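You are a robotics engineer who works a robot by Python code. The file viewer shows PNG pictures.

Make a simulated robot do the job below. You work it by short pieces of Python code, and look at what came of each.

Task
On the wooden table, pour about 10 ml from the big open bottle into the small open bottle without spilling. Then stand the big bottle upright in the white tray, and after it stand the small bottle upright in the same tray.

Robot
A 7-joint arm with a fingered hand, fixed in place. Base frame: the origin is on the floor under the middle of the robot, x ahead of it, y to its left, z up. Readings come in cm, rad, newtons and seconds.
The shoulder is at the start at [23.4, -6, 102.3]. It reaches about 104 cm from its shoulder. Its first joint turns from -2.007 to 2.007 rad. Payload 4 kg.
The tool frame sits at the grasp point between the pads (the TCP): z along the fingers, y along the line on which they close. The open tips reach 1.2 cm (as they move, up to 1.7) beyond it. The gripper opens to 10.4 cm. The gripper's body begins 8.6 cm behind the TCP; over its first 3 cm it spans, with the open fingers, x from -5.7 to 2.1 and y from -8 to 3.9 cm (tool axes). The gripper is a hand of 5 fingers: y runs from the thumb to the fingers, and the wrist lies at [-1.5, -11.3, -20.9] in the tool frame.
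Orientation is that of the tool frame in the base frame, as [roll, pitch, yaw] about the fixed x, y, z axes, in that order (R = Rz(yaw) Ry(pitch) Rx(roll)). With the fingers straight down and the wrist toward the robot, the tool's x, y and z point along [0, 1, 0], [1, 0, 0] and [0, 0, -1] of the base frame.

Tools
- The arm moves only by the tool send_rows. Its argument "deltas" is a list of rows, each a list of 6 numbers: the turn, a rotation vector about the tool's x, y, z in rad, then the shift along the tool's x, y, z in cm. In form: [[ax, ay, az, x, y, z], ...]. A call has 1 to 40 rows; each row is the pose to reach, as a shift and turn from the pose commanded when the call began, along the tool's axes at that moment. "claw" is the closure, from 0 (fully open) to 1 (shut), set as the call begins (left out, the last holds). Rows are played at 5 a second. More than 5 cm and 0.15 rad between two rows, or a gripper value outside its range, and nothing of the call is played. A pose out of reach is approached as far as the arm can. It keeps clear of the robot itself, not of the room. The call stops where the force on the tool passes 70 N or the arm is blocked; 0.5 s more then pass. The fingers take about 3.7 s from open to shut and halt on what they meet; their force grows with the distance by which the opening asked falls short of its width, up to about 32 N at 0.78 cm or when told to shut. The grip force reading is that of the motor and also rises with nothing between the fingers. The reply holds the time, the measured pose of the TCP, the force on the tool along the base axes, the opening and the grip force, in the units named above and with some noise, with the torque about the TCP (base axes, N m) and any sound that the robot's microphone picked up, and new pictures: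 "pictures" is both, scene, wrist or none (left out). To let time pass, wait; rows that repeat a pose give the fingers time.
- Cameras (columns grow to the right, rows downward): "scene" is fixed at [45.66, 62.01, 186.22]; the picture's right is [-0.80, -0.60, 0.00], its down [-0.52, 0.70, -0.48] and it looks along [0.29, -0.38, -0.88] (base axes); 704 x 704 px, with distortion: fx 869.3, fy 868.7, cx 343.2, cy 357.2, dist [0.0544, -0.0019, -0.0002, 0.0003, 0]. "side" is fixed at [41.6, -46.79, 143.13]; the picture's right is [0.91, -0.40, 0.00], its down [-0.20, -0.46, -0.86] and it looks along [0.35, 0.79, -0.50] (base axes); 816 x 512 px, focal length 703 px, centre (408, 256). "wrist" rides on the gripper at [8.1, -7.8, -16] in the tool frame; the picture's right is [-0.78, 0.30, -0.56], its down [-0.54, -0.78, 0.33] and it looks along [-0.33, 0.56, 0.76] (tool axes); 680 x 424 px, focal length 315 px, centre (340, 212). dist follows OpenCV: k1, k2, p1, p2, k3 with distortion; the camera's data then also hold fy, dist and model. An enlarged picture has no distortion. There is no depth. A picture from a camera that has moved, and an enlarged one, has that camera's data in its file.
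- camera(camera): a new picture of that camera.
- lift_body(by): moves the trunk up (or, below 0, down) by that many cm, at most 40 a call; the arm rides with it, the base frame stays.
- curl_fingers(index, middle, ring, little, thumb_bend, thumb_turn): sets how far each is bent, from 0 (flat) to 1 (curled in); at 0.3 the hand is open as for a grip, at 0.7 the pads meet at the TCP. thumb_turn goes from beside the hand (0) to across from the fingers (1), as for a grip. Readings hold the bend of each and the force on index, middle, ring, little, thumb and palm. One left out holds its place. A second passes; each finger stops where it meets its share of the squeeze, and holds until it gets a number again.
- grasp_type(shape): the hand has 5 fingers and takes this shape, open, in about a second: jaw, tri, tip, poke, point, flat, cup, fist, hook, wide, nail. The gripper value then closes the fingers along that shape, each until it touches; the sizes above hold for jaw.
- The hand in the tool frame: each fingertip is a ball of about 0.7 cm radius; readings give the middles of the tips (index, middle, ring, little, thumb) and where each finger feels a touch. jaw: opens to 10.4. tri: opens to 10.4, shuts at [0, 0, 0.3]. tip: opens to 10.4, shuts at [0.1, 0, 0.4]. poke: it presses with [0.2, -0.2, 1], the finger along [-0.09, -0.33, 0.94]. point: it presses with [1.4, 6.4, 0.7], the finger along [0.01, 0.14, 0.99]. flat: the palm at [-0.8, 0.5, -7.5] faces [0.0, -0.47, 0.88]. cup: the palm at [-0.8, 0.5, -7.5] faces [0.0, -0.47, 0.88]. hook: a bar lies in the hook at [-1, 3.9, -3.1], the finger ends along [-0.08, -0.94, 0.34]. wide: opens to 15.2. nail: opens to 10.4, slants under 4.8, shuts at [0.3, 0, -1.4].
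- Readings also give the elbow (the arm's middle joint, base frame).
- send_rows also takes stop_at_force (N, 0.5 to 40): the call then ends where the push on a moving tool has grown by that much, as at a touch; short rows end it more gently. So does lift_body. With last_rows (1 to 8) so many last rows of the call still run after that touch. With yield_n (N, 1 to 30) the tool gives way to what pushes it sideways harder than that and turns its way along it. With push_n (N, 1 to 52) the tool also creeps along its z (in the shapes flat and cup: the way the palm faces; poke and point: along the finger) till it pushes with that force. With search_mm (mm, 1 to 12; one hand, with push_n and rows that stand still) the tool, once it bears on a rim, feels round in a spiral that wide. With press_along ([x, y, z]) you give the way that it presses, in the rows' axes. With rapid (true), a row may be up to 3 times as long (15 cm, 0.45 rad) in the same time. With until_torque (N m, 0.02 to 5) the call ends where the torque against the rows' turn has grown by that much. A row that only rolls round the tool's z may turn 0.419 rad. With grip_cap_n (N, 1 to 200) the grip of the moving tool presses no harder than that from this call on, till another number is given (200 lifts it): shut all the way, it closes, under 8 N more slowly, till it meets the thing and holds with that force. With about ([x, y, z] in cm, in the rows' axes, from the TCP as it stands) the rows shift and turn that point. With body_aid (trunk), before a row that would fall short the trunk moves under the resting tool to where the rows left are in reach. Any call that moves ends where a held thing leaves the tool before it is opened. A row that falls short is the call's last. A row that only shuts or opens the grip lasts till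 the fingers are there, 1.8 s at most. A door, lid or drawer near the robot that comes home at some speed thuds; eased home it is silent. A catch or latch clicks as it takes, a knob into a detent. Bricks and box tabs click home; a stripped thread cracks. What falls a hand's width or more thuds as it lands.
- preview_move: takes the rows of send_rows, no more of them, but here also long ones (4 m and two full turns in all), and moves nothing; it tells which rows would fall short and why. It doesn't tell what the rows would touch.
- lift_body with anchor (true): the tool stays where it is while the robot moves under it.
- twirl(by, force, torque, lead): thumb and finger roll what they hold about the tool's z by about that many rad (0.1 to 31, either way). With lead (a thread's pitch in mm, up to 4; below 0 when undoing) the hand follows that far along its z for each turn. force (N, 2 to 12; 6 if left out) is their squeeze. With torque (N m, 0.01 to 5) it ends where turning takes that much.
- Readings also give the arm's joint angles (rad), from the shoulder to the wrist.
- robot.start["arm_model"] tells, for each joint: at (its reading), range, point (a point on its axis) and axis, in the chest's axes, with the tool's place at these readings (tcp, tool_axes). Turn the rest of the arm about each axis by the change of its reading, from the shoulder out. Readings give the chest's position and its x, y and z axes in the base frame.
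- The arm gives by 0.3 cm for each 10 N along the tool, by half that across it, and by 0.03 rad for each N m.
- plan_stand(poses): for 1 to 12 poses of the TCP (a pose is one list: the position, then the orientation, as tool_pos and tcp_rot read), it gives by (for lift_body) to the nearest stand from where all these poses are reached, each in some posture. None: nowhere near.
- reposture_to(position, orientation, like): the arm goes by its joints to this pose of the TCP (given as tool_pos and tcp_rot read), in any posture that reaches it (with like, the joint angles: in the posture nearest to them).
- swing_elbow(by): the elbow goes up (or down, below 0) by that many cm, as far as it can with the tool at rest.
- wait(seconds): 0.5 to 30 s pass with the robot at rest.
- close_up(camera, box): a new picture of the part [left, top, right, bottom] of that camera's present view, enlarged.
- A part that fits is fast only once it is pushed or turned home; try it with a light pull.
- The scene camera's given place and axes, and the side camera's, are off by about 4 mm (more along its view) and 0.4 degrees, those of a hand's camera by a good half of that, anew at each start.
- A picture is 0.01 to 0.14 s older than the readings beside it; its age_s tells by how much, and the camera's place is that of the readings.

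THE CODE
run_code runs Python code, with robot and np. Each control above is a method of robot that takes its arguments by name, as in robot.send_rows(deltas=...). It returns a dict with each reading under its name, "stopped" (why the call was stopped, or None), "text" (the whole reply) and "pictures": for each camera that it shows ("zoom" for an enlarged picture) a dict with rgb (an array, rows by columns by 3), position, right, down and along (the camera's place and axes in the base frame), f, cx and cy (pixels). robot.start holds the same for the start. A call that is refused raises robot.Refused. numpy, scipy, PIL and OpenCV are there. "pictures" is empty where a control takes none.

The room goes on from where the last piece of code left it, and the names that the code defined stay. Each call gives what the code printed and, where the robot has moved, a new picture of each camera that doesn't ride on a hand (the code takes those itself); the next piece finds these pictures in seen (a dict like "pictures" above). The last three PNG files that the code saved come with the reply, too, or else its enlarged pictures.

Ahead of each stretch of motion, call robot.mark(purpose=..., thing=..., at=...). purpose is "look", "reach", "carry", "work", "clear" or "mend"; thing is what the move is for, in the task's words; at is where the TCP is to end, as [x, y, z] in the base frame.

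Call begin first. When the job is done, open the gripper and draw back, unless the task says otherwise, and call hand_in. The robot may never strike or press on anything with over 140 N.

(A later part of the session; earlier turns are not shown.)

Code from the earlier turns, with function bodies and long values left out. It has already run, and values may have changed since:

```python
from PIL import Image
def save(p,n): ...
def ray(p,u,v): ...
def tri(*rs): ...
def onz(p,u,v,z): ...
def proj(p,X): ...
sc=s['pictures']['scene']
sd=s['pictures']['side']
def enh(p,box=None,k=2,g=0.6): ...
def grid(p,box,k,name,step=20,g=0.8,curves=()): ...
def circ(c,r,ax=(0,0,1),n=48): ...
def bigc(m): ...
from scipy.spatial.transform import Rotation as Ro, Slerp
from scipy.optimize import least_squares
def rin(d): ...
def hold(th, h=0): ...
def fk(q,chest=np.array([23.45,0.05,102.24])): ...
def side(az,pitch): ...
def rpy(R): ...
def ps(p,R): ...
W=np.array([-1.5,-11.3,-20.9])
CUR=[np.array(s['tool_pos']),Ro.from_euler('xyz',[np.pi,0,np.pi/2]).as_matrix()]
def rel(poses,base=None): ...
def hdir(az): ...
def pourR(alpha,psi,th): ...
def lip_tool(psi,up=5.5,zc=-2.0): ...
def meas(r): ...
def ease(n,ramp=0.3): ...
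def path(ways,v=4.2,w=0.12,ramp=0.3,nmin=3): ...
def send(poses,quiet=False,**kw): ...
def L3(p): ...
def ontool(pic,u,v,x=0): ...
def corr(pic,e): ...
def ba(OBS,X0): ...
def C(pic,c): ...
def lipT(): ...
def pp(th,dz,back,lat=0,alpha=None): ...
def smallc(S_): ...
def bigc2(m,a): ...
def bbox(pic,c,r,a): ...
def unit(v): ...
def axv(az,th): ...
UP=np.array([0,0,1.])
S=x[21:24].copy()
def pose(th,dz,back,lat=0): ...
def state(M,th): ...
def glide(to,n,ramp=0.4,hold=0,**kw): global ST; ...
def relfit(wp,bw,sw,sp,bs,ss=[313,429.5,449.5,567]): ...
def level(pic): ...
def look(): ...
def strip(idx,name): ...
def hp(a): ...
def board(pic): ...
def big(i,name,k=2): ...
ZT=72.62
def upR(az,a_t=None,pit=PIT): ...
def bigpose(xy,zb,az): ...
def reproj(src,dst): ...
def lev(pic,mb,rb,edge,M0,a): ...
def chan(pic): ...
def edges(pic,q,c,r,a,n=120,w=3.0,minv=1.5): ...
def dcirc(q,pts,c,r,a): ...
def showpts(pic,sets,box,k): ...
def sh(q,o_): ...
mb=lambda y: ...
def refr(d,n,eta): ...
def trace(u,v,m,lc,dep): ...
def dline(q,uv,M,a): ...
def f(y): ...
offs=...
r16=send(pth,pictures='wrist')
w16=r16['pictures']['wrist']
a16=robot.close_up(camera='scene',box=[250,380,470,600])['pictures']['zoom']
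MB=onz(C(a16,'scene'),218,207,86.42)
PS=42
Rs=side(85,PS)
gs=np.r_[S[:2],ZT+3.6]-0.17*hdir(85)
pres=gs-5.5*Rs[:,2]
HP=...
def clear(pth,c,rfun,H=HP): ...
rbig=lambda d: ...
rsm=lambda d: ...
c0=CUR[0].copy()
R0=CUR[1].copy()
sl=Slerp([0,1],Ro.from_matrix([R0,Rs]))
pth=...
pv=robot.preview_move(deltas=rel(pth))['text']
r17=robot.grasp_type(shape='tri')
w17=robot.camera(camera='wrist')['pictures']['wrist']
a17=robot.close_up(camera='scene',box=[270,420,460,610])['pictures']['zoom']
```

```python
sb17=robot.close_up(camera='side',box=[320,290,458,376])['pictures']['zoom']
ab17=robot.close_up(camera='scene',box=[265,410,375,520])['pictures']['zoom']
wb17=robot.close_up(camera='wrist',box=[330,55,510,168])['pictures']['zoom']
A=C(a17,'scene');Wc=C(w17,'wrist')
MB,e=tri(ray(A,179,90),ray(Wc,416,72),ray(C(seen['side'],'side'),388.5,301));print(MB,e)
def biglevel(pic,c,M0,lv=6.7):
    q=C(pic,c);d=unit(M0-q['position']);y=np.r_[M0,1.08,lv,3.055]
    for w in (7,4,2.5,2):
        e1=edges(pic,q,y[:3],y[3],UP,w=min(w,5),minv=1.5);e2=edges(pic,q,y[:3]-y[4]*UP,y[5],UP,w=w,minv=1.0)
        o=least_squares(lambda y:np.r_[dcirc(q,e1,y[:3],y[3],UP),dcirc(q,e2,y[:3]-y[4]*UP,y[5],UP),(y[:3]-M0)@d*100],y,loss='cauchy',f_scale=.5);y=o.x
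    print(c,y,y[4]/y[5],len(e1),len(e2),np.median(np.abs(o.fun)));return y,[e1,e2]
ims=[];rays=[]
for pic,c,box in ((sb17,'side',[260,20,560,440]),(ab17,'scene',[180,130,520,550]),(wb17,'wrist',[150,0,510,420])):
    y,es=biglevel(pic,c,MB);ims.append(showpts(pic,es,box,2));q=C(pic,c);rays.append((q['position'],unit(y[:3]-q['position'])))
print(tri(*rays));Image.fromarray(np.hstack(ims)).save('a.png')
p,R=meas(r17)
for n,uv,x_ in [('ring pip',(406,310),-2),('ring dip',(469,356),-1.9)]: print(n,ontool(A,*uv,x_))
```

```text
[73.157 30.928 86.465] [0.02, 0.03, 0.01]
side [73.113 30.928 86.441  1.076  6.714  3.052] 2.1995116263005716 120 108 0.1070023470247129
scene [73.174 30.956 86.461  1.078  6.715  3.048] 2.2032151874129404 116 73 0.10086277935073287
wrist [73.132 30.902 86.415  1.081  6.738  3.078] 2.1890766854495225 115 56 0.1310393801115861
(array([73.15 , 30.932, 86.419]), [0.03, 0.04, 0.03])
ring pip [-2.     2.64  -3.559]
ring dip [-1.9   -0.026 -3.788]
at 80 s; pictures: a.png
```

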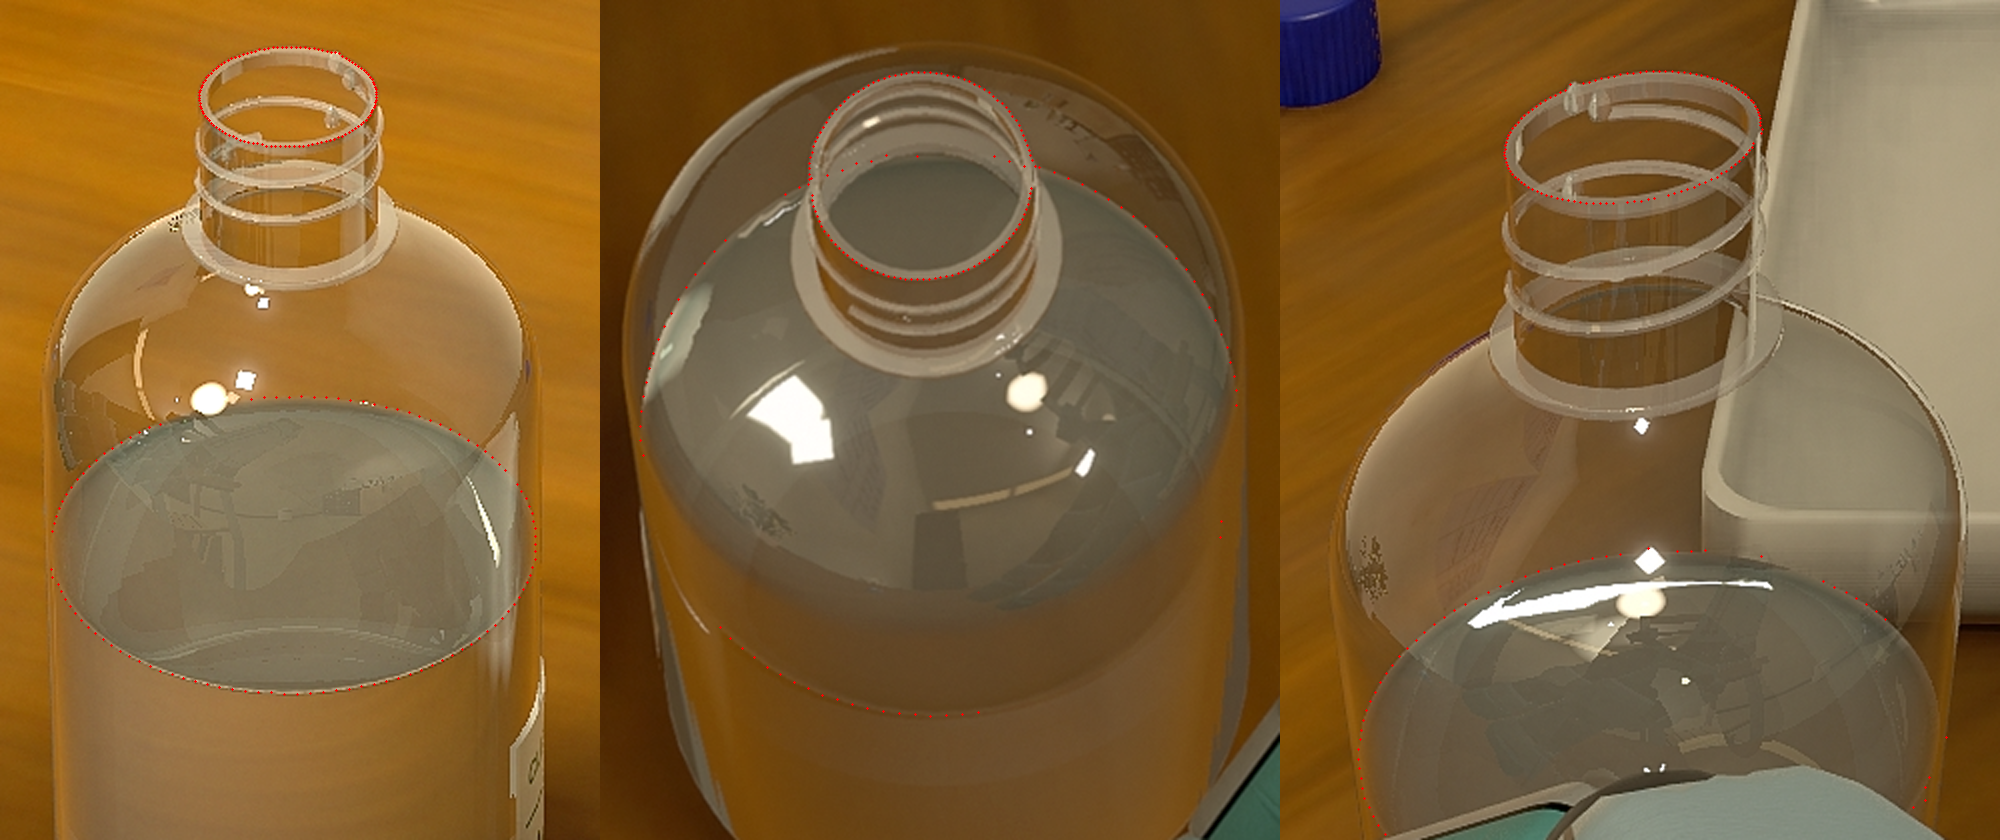

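```python
MB=np.array([73.15,30.93,86.43]);SH=6.74
CAPS=[((1,2.8,-7.8),(.9,3.6,-3.3),1.1),((.9,3.6,-3.3),(.9,2.1,.5),1),((-.9,3.3,-7.8),(-.9,4.6,-3.1),1.1),((.5,-2.9,-9.3),(.4,-3.9,-4.9),1.6),((.4,-3.9,-4.9),(0,-2.15,.4),1.1),((1,2.2,-8),(.3,-5,-12.5),1.8),((-1.5,-5.5,-13),(-1.5,-11.3,-20.9),3.8),((8.6,-8.7,-17.2),(0,-8,-16),1.5)]
def ik(p,R,q):
    qq=np.array(q,float)
    def f(x):
        a,b,pts=fk(x);return np.r_[a-p,30*Ro.from_matrix(b@R.T).as_rotvec(),0.3*(x-qq)]
    return least_squares(f,qq,max_nfev=40).x
def gap(caps,A_,B_):
    d=unit(B_-A_);g_=99
    for a,b,r_ in caps:
        X=a+np.linspace(0,1,25)[:,None]*(b-a)-A_;t=np.clip(X@d,0,np.linalg.norm(B_-A_));g_=min(g_,np.linalg.norm(X-t[:,None]*d,axis=1).min()-r_)
    return round(g_,1)
def rin_s(d):
    d=np.asarray(d,float);sh_=0.84+(1.376-0.84)*np.sqrt(np.clip(1-((2.75-d)/0.85)**2,0,1));return np.where(d<1.9,.84,np.where(d<2.75,sh_,1.376))
ds=np.arange(.01,6.43,.02);rs_=rin_s(ds)
def hold_s(th):
    th=np.radians(th);y=ds*np.cos(th)/np.sin(th)-.84;c=np.clip(y/rs_,-1,1);return (rs_**2*(np.pi/2+np.arcsin(c)+c*np.sqrt(1-c*c))).sum()*.02
print([(t,round(hold_s(t),1)) for t in range(70,90,2)])
for pit in (30,42):
  for psi in (30,50):
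    for al in (110,130,150):
        R0_=side(al-psi,pit);Rt=Ro.from_rotvec(np.cross(UP,hdir(al))*np.radians(82)).as_matrix();R_=Rt@R0_
        Mw=MB+[0,0,1.45];p_=Mw-Rt@(UP*3.1+.17*hdir(al-psi));q=ik(p_,R_,r17['joint angles']);pts=fk(q)[2]
        caps=[(p_+R_@np.array(a),p_+R_@np.array(b),r_) for a,b,r_ in CAPS];arm=[(pts[5],pts[3],6),(pts[3],pts[1],7)];cam=p_+R_@np.array([8.1,-7.8,-16])
        print(pit,psi,al,'scene',gap(caps+arm,Mw,sc['position']),'side',gap(caps+arm,Mw,sd['position']),'wrist',gap(caps[:-1],Mw,cam),gap(caps[:-1],Mw-Rt@UP*4,cam),'neck',gap(caps,MB,MB-2*UP)-1.3,'cam',(cam-MB).round(1),q.round(2))
```

```text
[(70, np.float64(21.1)), (72, np.float64(19.5)), (74, np.float64(17.8)), (76, np.float64(15.9)), (78, np.float64(14.0)), (80, np.float64(12.1)), (82, np.float64(10.2)), (84, np.float64(8.4)), (86, np.float64(6.6)), (88, np.float64(5.0))]
30 30 110 scene 0.1 side 1.4 wrist 2.2 0.6 neck 1.2 cam [-14.8   6.5   7.8] [-0.41  0.74  0.54  2.13  0.97 -1.29 -0.85]
30 30 130 scene 0.6 side 0.9 wrist 2.2 0.6 neck 1.2 cam [-16.2   1.    7.8] [-0.42  0.66  0.36  2.23  0.51 -1.05 -0.69]
30 30 150 scene 1.1 side -1.2 wrist 2.2 0.6 neck 1.2 cam [-15.5  -4.6   7.8] [-0.3   0.65  0.3   2.23 -0.06 -0.91 -0.51]
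30 50 110 scene 1.2 side 1.8 wrist 2.2 0.6 neck 0.8 cam [-15.9   6.7   3.5] [-0.52  0.88  0.45  2.15  0.84 -1.69 -0.54]
30 50 130 scene 1.5 side 2.1 wrist 2.2 0.6 neck 0.8 cam [-17.2   0.9   3.5] [-0.45  0.82  0.33  2.27  0.39 -1.55 -0.45]
30 50 150 scene 1.6 side 0.9 wrist 2.2 0.6 neck 0.8 cam [-16.5  -5.1   3.5] [-0.3   0.81  0.28  2.27 -0.13 -1.43 -0.39]
42 30 110 scene -1.5 side 1.5 wrist 2.2 0.6 neck 1.0999999999999999 cam [-14.    9.    5.2] [-0.46  0.82  0.58  2.04  1.1  -1.47 -1.04]
42 30 130 scene -0.9 side 1.1 wrist 2.2 0.6 neck 1.0999999999999999 cam [-16.2   3.7   5.2] [-0.49  0.71  0.38  2.18  0.72 -1.22 -0.9 ]
42 30 150 scene -0.2 side 0.4 wrist 2.2 0.6 neck 1.0999999999999999 cam [-16.5  -2.1   5.2] [-0.43  0.67  0.26  2.24  0.2  -1.07 -0.73]
42 50 110 scene -0.1 side 1.8 wrist 2.2 0.6 neck 0.7 cam [-14.2   9.4   1.7] [-0.57  0.94  0.47  2.04  1.   -1.79 -0.71]
42 50 130 scene 0.4 side 2.0 wrist 2.2 0.6 neck 0.7 cam [-16.6   4.    1.7] [-0.54  0.86  0.34  2.2   0.61 -1.64 -0.6 ]
42 50 150 scene 0.6 side 1.9 wrist 2.2 0.6 neck 0.7 cam [-16.9  -1.9   1.7] [-0.43  0.83  0.25  2.27  0.12 -1.54 -0.52]
at 80 s; pictures: none, as the robot has not moved
```

```python
PS=30;Rs=side(85,PS);gs=np.r_[S[:2],ZT+3.42]-0.5*hdir(85)-[0.03,0.06,0]
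robot.mark(purpose='mend',thing='grasp the small open bottle, to pour the excess back',at=L3(gs))
r18=send(path([(gs,Rs)],v=1.0,w=.06),claw=0.5)
w18=robot.close_up(camera='wrist',box=[200,170,480,345])['pictures']['zoom'];grid(w18,[0,0,680,424],2,'w.png',step=50)
a18=robot.close_up(camera='scene',box=[300,510,420,630])['pictures']['zoom'];grid(a18,[0,0,704,704],1,'a.png',step=50)
p,R=meas(r18);T=p+np.array(r18['fingertips'])@R.T-np.r_[S[:2],ZT];print(np.c_[T@hdir(85),T@hdir(-5),T[:,2]])
```

```text
clock: 82.6
tool_pos: [61.78, 38.82, 76.13]
tcp_rot: [-3.137, -1.05, 1.484]
force: [-0.7, -0.5, 0.0]
ft_torque: [0.0, -0.01, 0.02]
grip_width: 5.2
grasp_force: 0.0
shape: tri
bend: [0.5, 0.5, 0.95, 0.96, 0.5, 1.0]
finger forces: [0.1, 0.1, 0.1, 0.1, 0.0, 0.1]
fingertips: [[0.84, 3.31, 0.41], [-0.85, 3.26, 0.35], [-2.48, -0.64, -5.55], [-3.71, -0.78, -6.12], [-0.01, -3.36, 0.25]]
joint angles: [-0.157, 1.185, 0.703, 2.286, 0.021, -1.292, 0.531]
elbow: [62.93, 2.96, 115.2]
joints allow a turn about the tool's z of: [3.84, -5.585]
trunk travel left (down, up): [-55.7, 35.3]
chest position: [23.51, 0.06, 102.28]
chest axes: [[1.0, 0.0, -0.0011], [0.0, 1.0, -0.0003], [0.0011, 0.0003, 1.0]]
err [ 0.221 -0.097  0.09 ] [0.171 0.117 0.255]
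[[ 0.148  3.511  4.027]
 [-0.745  3.462  2.591]
 [-6.691 -0.408  4.122]
 [-7.798 -0.545  3.339]
 [-0.443 -3.157  3.385]]
at 83 s; pictures: scene, side, w.png, a.png
```

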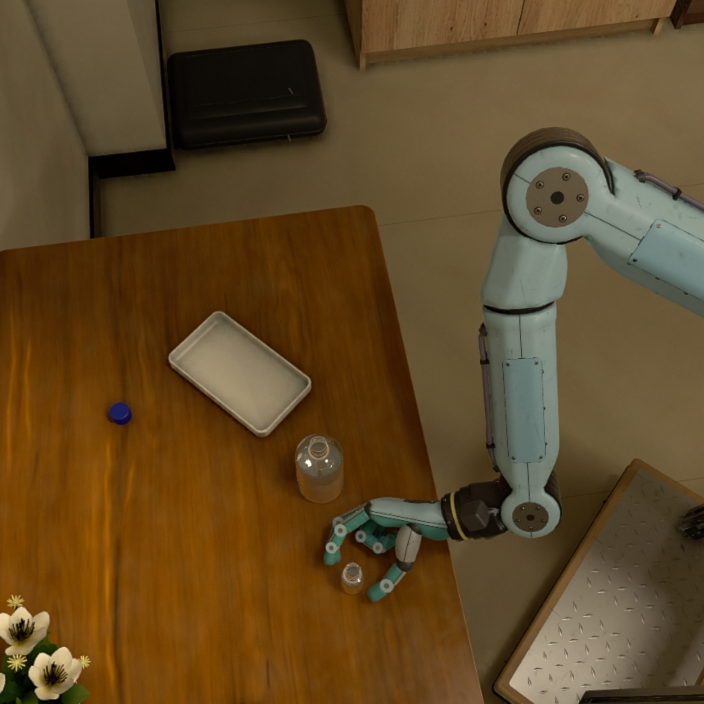

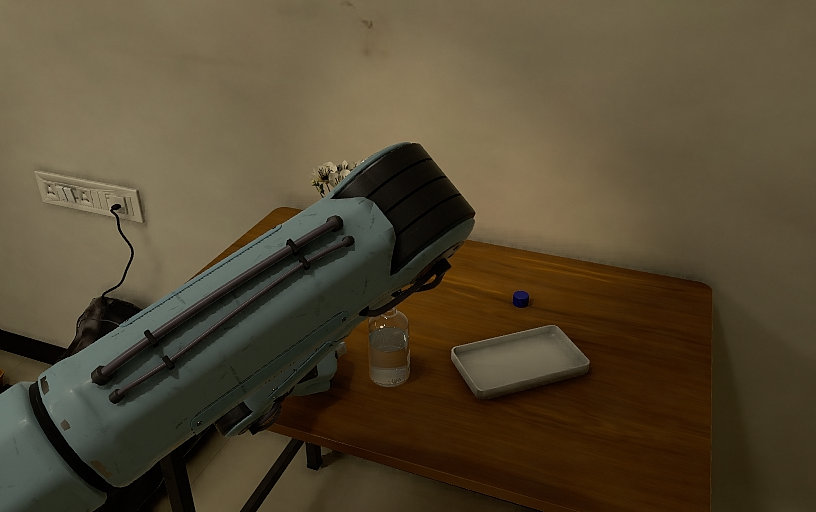

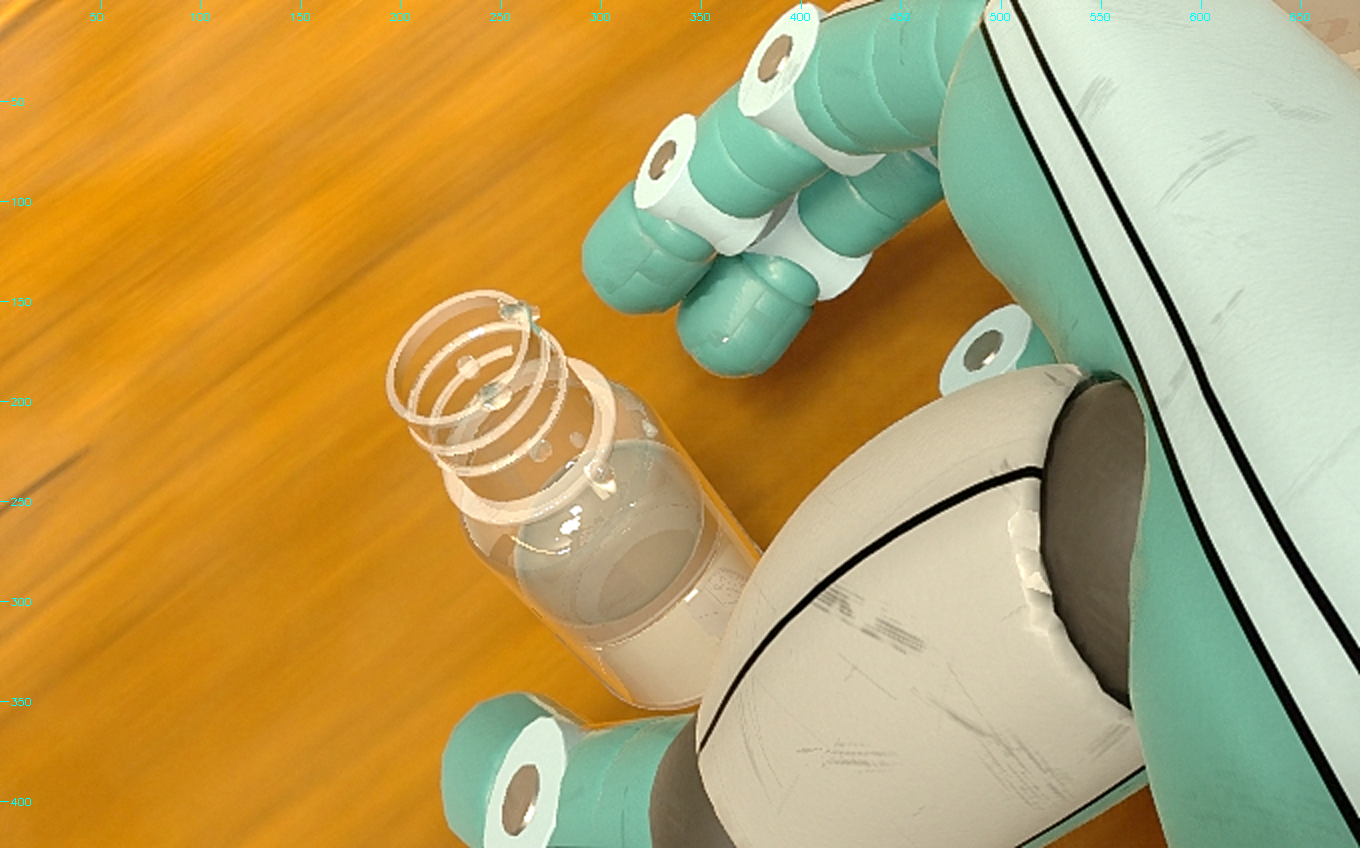

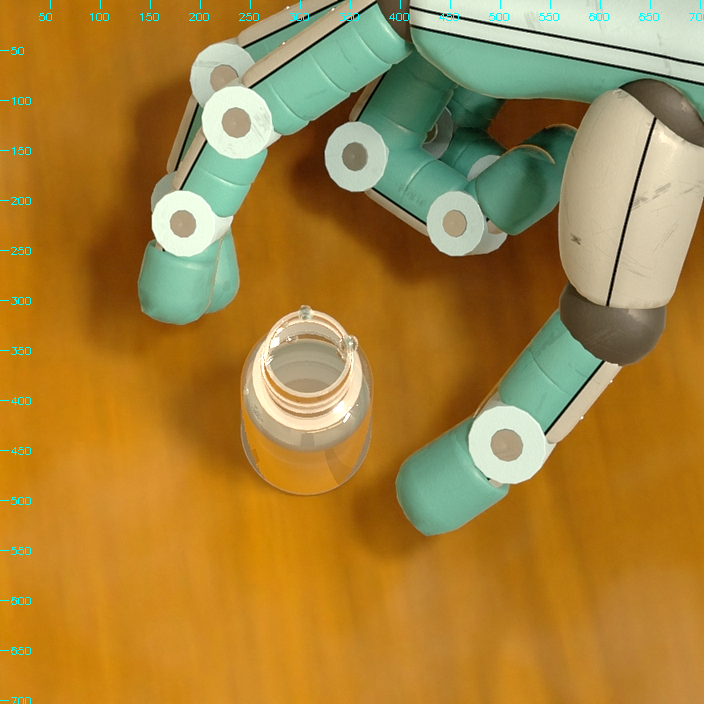

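```python
gs=gs+0.52*hdir(85)-0.17*hdir(-5)-[0,0,0.25]
robot.mark(purpose='mend',thing='grasp the small open bottle, to pour the excess back',at=L3(gs))
r19=send([(CUR[0]*.4+gs*.6,Rs)]+[(gs,Rs)]*9,claw=1,grip_cap_n=9)
w19=robot.close_up(camera='wrist',box=[200,170,480,345])['pictures']['zoom'];grid(w19,[100,100,500,424],3,'w.png')
a19=robot.close_up(camera='scene',box=[300,510,420,630])['pictures']['zoom'];grid(a19,[150,200,500,550],3,'a.png')
p,R=meas(r19);T=p+np.array(r19['fingertips'])@R.T-np.r_[S[:2],ZT];print(np.c_[T@hdir(85),T@hdir(-5),T[:,2]])
```

```text
clock: 85.0
tool_pos: [61.56, 39.39, 75.76]
tcp_rot: [-3.136, -1.046, 1.482]
force: [-0.5, 0.5, -0.7]
mean force: [0.04, 0.02, 0.03]
ft_torque: [0.01, -0.02, 0.0]
grip_width: 2.18
grasp_force: 6.4
shape: tri
bend: [0.64, 0.63, 0.99, 1.0, 0.59, 1.0]
finger forces: [2.0, 3.8, 0.0, 0.0, 6.1, 0.1]
fingertips: [[0.89, 1.55, 0.48], [-0.8, 1.62, 0.38], [-2.5, -0.75, -6.2], [-3.58, -0.86, -6.66], [0.13, -2.15, 0.35]]
touch: [[0.76, 1.02, 0.13], [-0.85, 1.1, 0.45], -, -, [0.05, -1.59, 0.36]]
joint angles: [-0.171, 1.194, 0.707, 2.274, 0.03, -1.295, 0.527]
elbow: [62.71, 3.61, 114.78]
joints allow a turn about the tool's z of: [3.84, -5.585]
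trunk travel left (down, up): [-55.7, 35.3]
chest position: [23.51, 0.06, 102.28]
chest axes: [[1.0, 0.0, -0.0011], [0.0, 1.0, -0.0003], [0.0011, 0.0003, 1.0]]
err [ 0.125 -0.06  -0.03 ] [-0.054  0.166  0.19 ]
[[ 0.775  1.484  3.665]
 [-0.158  1.553  2.253]
 [-6.712 -0.791  4.085]
 [-7.652 -0.899  3.381]
 [ 0.27  -2.216  3.083]]
at 85 s; pictures: scene, side, w.png, a.png
```

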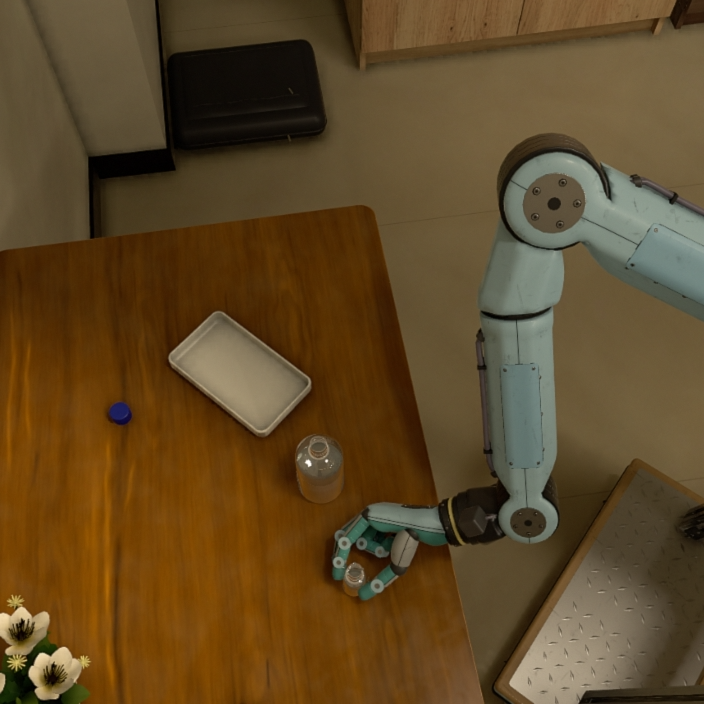

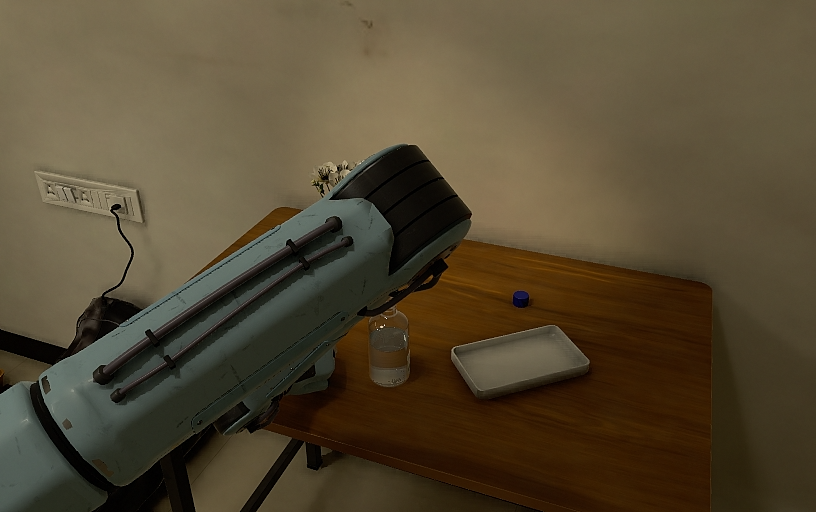

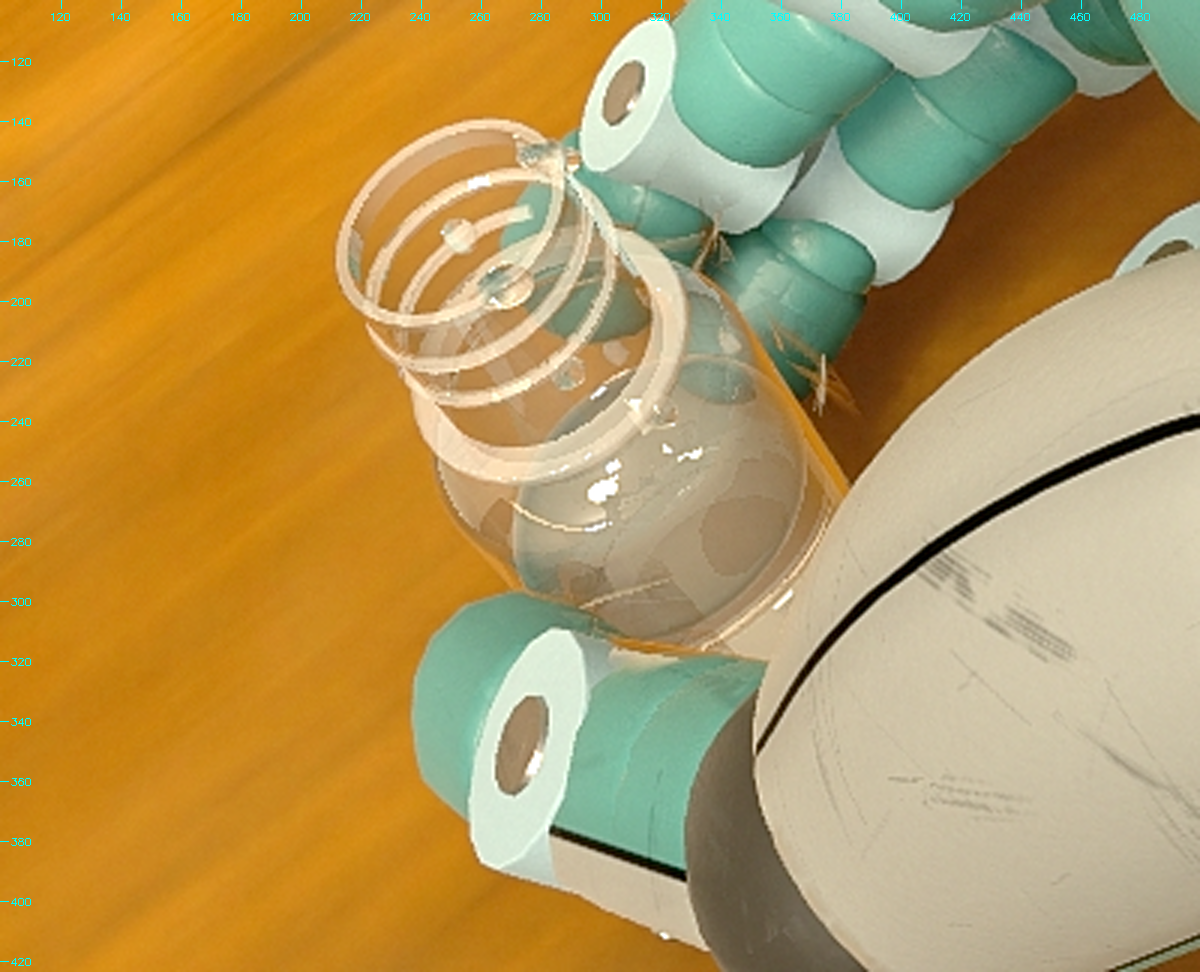

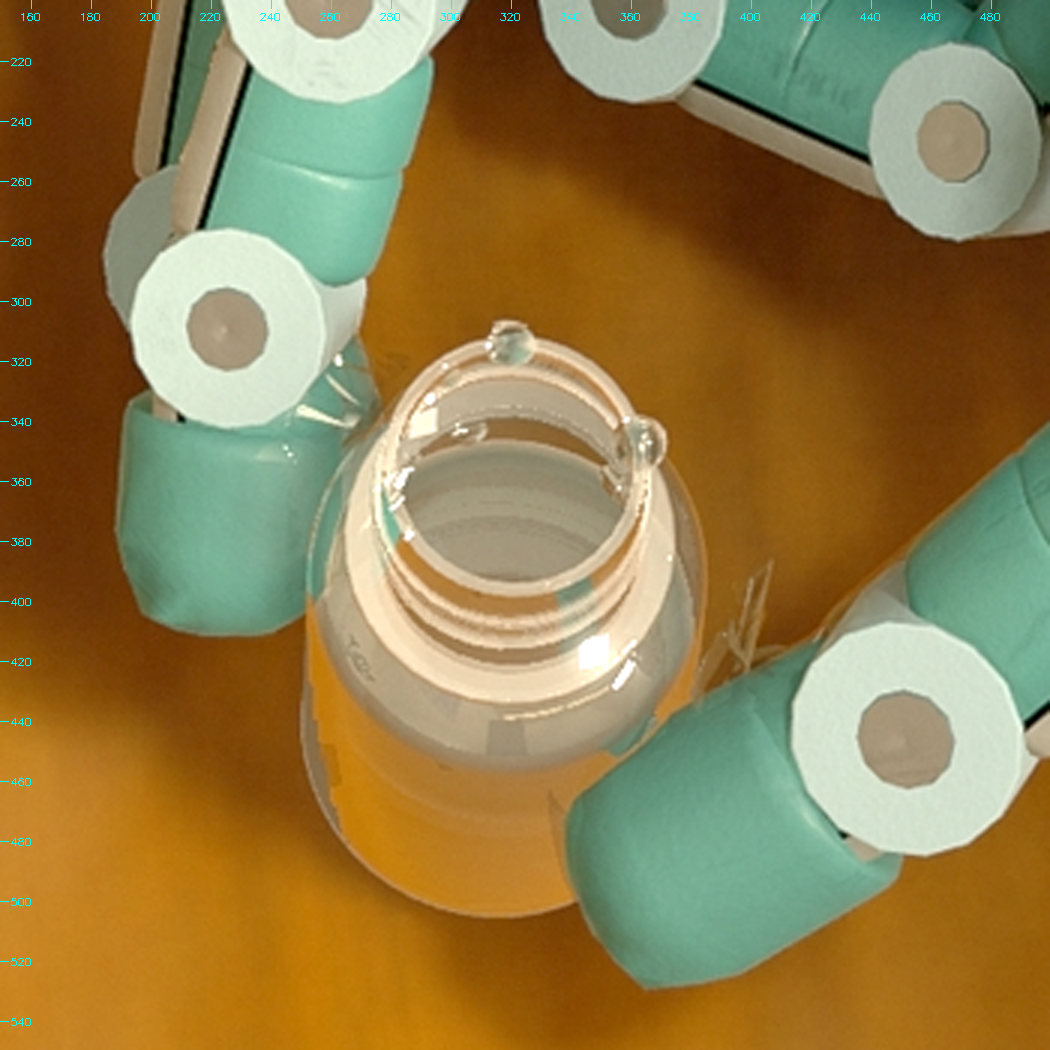

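```python
Ms,e=tri(ray(C(a19,'scene'),321,355),ray(C(w19,'wrist'),250,174));print(Ms,e)
GS=(CUR[0].copy(),CUR[1].copy())
Msc=CUR[1].T@(Ms-CUR[0]);asc=CUR[1].T@UP;AZ2=125;Rref2=CUR[1].copy();TH2=0
def pose2(th,dz,back,lat=0):
    R=Ro.from_rotvec(np.cross(UP,hdir(AZ2))*np.radians(th-TH2)).as_matrix()@Rref2
    lip=MB+dz*UP-back*hdir(AZ2)+lat*hdir(AZ2+90)
    return (lip-0.84*axv(AZ2,th+90)-R@Msc,R)
HT=np.array([[.9,1.6,.4],[-.8,1.6,.4],[.9,3.8,-3.3],[-.9,4.6,-3.1],[1,2.8,-7.8],[-2.8,2.6,-3.6],[-2.7,0,-3.8],[-4.2,1.8,-4.7],[-3.8,-.6,-4.8],[-4.6,2,-8],[-4.8,-3,-11],[0,-2.15,.35],[.2,-3.2,-1.5],[.4,-3.9,-4.9]])
HS=np.vstack([circ(Msc-d*asc,.45,asc,8) for d in (2.7,4.5,6.2)])
pth=path([(CUR[0]+[0.6,-0.5,6],Rs),(np.array([66,35.8,91]),pose2(10,0,0)[1]),(np.array([72.5,30.5,91.8]),pose2(36,0,0)[1]),pose2(62,3.0,0.4)],v=3,w=.1,ramp=.25)
pv=robot.preview_move(deltas=rel(pth))['text'];c1=clear(pth,MB,rbig,HT);c2=clear(pth,MB,rbig,HS);print(len(pth),c1,c2);assert 'every row' in pv and c1.min()>1.2 and c2.min()>1.0
robot.mark(purpose='mend',thing='bring the small open bottle over the big one, to pour the excess back',at=L3(pth[-1][0]))
r20=send(pth,pictures='wrist')
WB4=[225,205,385,305];SB4=[272,385,372,485];DB4=[345,258,445,321]
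def three(tag):
    w=robot.close_up(camera='wrist',box=WB4)['pictures']['zoom'];a=robot.close_up(camera='scene',box=SB4)['pictures']['zoom'];d=robot.close_up(camera='side',box=DB4)['pictures']['zoom']
    Mw=CUR[0]+CUR[1]@Msc;aw=CUR[1]@asc;cv=[(circ(MB,1.08),(255,0,0)),(circ(Mw,.92,aw),(255,0,0))]
    grid(C(w,'wrist'),[100,0,600,424],3,'a.png',curves=cv);grid(C(a,'scene'),[150,50,550,550],2,'b.png',curves=cv);grid(C(d,'side'),[200,20,700,460],2,'c.png',curves=cv);return w,a,d
w20,a20,d20=three(20)
```

```text
[61.287 39.419 79.48 ] [0.09, 0.09]
21 [4.8 4.8 4.6 4.2 3.8 4.3 4.4 5.  5.  4.5 3.9 4.  3.7 3.3 2.9 2.3 1.8 1.4 1.4 1.4 1.4] [10.  10.   9.8  9.4  8.9  7.8  7.   6.5  5.2  3.7  2.5  1.9  2.   2.1  2.2  2.5  2.6  2.4  2.   1.7  1.7]
clock: 89.6
tool_pos: [75.57, 27.64, 88.63]
tcp_rot: [2.539, -0.073, 1.856]
force: [-0.3, -0.4, -0.8]
ft_torque: [0.03, 0.02, -0.02]
grip_width: 2.18
grasp_force: 6.7
shape: tri
bend: [0.64, 0.63, 1.0, 1.0, 0.59, 1.0]
finger forces: [2.0, 3.7, 0.0, 0.1, 6.0, 0.0]
fingertips: [[0.89, 1.44, 0.4], [-0.8, 1.62, 0.38], [-2.47, -0.53, -6.49], [-3.77, -0.64, -7.07], [0.13, -2.15, 0.35]]
touch: [[0.7, 1.04, 0.11], [-0.87, 1.07, 0.43], -, -, [0.08, -1.67, 0.31]]
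joint angles: [-0.298, 0.661, 0.435, 2.267, 0.445, -1.112, -0.29]
elbow: [50.58, 4.07, 133.55]
joints allow a turn about the tool's z of: [5.411, -1.571]
trunk travel left (down, up): [-55.7, 35.3]
chest position: [23.5, 0.05, 102.28]
chest axes: [[1.0, 0.0, -0.001], [0.0, 1.0, -0.0002], [0.001, 0.0002, 1.0]]
err [-0.034 -0.027  0.138] [0.21  0.213 0.144]
at 90 s; pictures: scene, side, a.png, b.png, c.png
```

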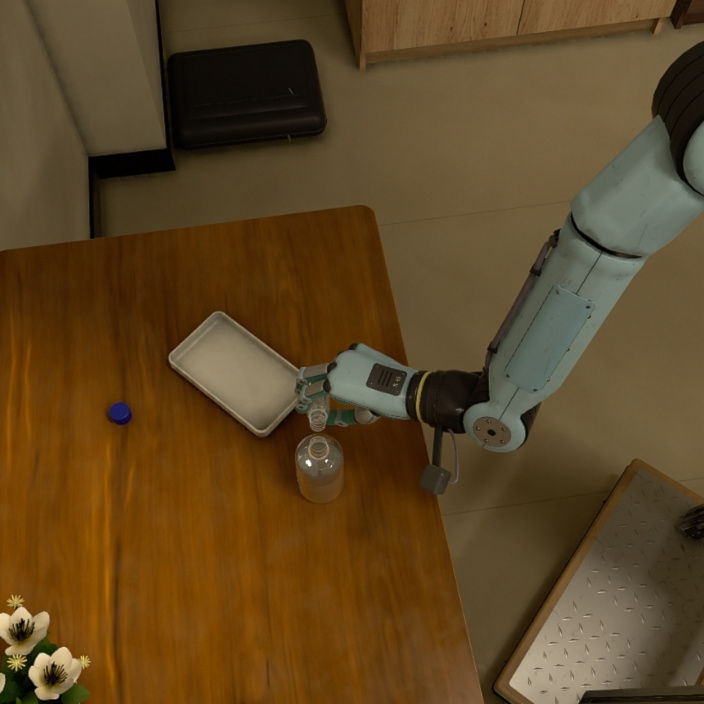

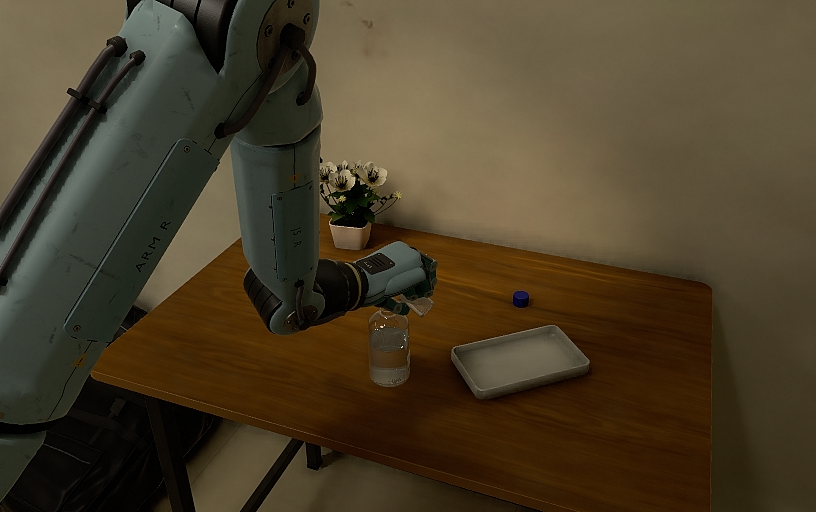

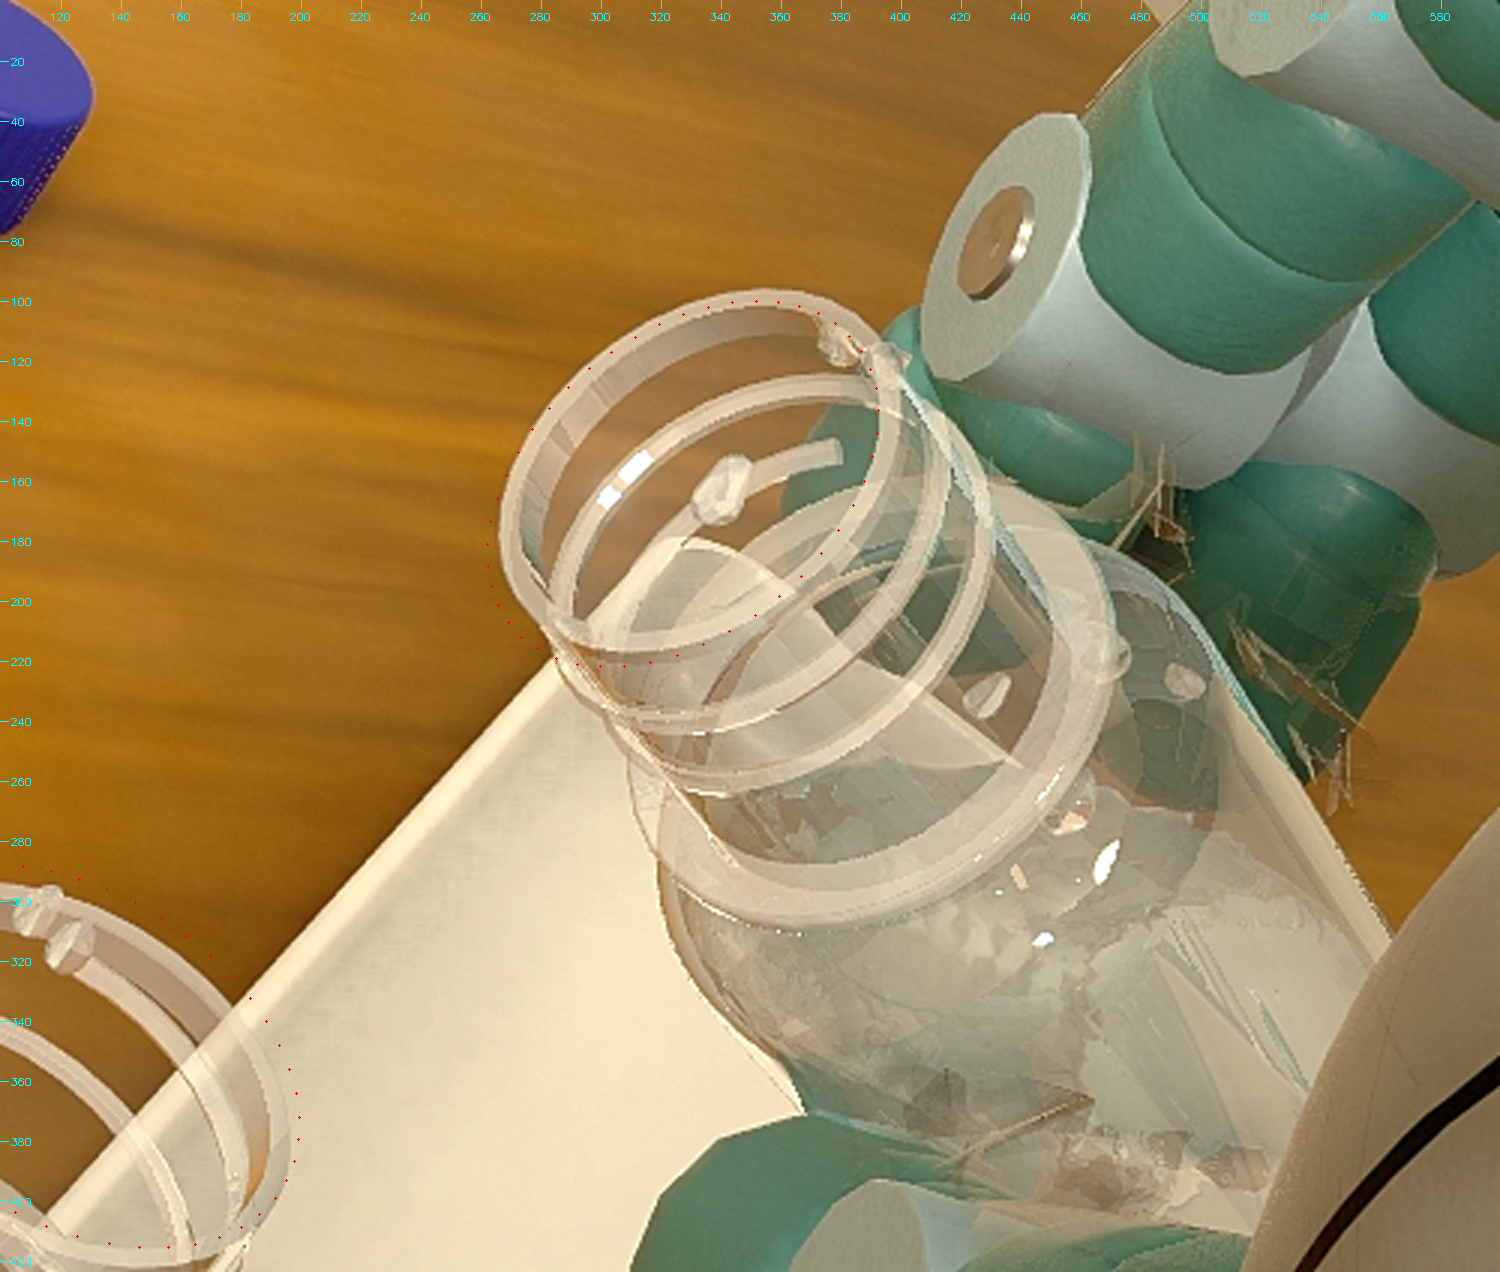

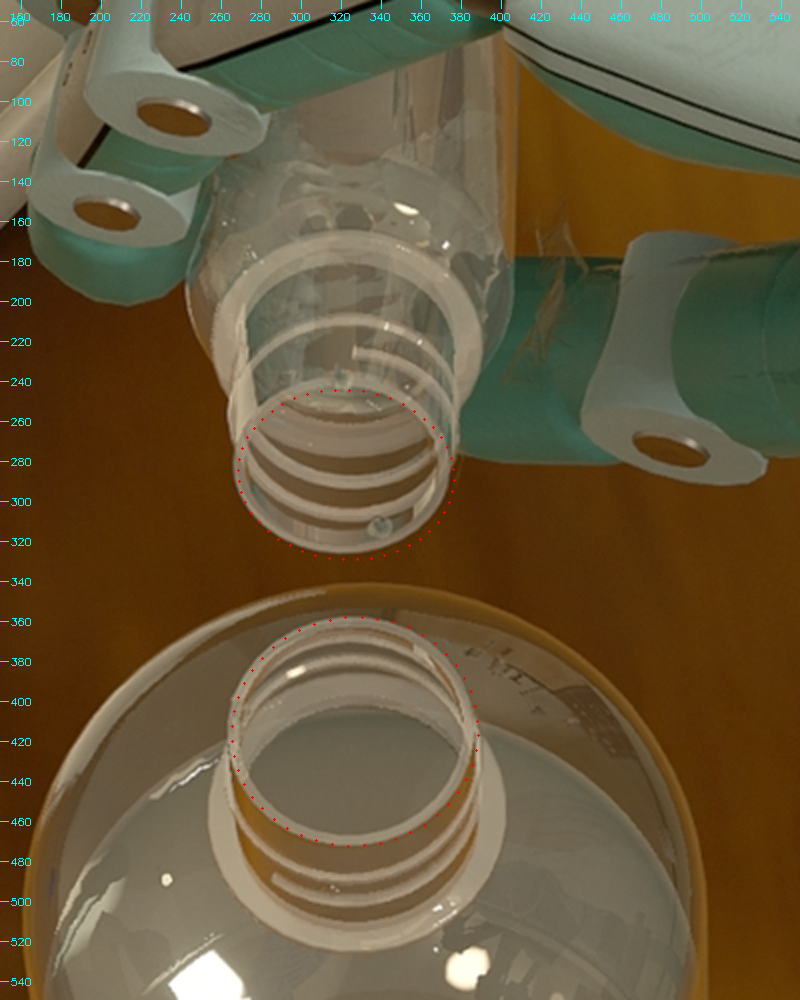

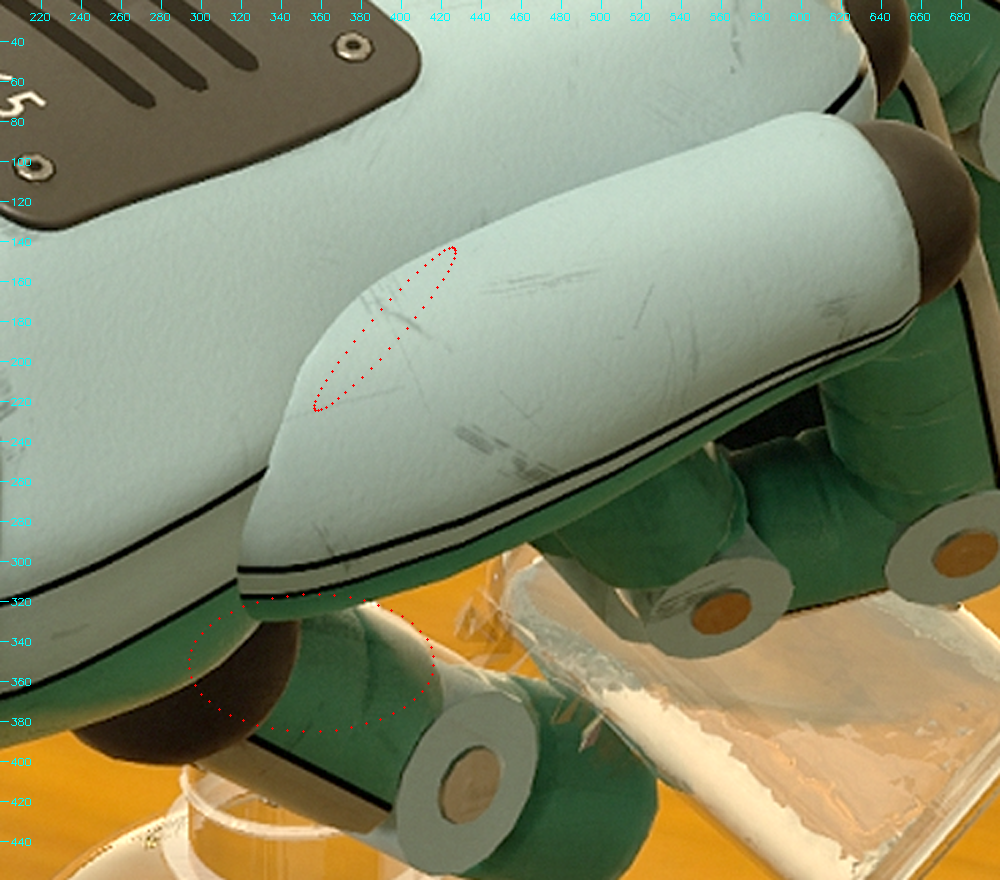

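```python
qw=C(w20,'wrist');qs=C(a20,'scene')
def f(y):
    M=y[:3];a=axv(y[3],y[4]);w=sh(qw,y[5:8])
    return np.r_[(bbox(w,M,.92,a)-[266,400.5,95.5,217.5])/1.5,bbox(qs,M,.92,a)-[266,375,237.5,326],(bbox(w,M-y[8]*a,y[9],a)-[310,470,159,307.5])/2,(bbox(qs,M-y[8]*a,y[9],a)-[256,392,164,276])/2,
      (bbox(w,MB,1.08,UP)-[0,197.5,0,421.5])[[1,3]]/1.5,y[5:8]/.1]
o=least_squares(f,np.r_[CUR[0]+CUR[1]@Msc,125,62,0,0,0,1.8,1.17]);y=o.x;print(y,o.fun)
Msc=CUR[1].T@(y[:3]-CUR[0]);asc=CUR[1].T@axv(y[3],y[4]);AZ2=y[3];TH2=y[4];Rref2=CUR[1].copy()
lip=y[:3]+.84*axv(AZ2,TH2+90)-MB;ST2=np.array([TH2,lip[2],-lip@hdir(AZ2),lip@hdir(AZ2+90)]);print(ST2)
def glide2(to,n,ramp=0.4,**kw):
    global ST2
    to=np.array(to,float);r=send([pose2(*(ST2+(to-ST2)*t)) for t in ease(n,ramp)],**kw);ST2=to;return r
print(clear([pose2(t,.62,.25) for t in (77,80,83)],MB,rbig,HT))
assert abs(TH2-62)<5 and abs(AZ2-125)<6 and clear([pose2(77,.62,.25)],MB,rbig,HT)[0]>0.5
robot.mark(purpose='mend',thing='pour the excess from the small open bottle back into the big one',at=L3(pose2(77,.65,.25)[0]))
r21=glide2([77,.65,.25,0],12)
def two():
    w=robot.close_up(camera='wrist',box=WB4)['pictures']['zoom'];a=robot.close_up(camera='scene',box=SB4)['pictures']['zoom']
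    Mw=CUR[0]+CUR[1]@Msc;aw=CUR[1]@asc;cv=[(circ(MB,1.08),(255,0,0)),(circ(Mw,.92,aw),(255,0,0))]
    grid(C(w,'wrist'),[40,40,600,424],2,'a.png',curves=cv);grid(C(a,'scene'),[150,150,550,600],2,'b.png',curves=cv)
    d=robot.close_up(camera='side',box=[320,290,458,376])['pictures']['zoom'];grid(d,[240,0,640,512],2,'c.png');return w,a,d
w21,a21,d21=two()
```

```text
[ 73.648  30.273  90.332 126.691  59.401   0.034   0.02    0.064   1.789   1.169] [ 0.06  -0.318  0.114 -0.416  0.64  -0.306 -0.011 -0.374  0.254  0.341 -0.026  0.489 -0.23  -0.572  0.751  0.282 -0.114 -0.152  0.338  0.198  0.642]
[59.401  3.179  0.397 -0.007]
[1.3 1.5 1.7]
clock: 93.2
tool_pos: [75.69, 27.7, 87.03]
tcp_rot: [2.433, 0.217, 1.847]
force: [0.0, -1.1, -0.3]
ft_torque: [-0.02, 0.02, -0.02]
grip_width: 2.18
grasp_force: 6.4
shape: tri
bend: [0.64, 0.63, 1.0, 1.0, 0.59, 1.0]
finger forces: [2.0, 3.7, 0.0, 0.0, 6.1, 0.0]
fingertips: [[0.89, 1.44, 0.4], [-0.8, 1.62, 0.38], [-2.47, -0.53, -6.49], [-3.77, -0.64, -7.07], [0.13, -2.15, 0.35]]
touch: [[0.71, 0.99, 0.07], [-0.75, 1.12, 0.37], -, -, [-0.02, -1.68, 0.26]]
joint angles: [-0.435, 0.74, 0.354, 2.25, 0.522, -1.312, -0.524]
elbow: [51.1, 8.48, 131.25]
joints allow a turn about the tool's z of: [4.538, -4.887]
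trunk travel left (down, up): [-55.7, 35.3]
chest position: [23.5, 0.06, 102.32]
chest axes: [[1.0, 0.0, -0.001], [0.0, 1.0, -0.0003], [0.001, 0.0003, 1.0]]
err [ 0.081  0.052 -0.099] [0.039 0.311 0.028]
at 94 s; pictures: scene, side, a.png, b.png, c.png
```

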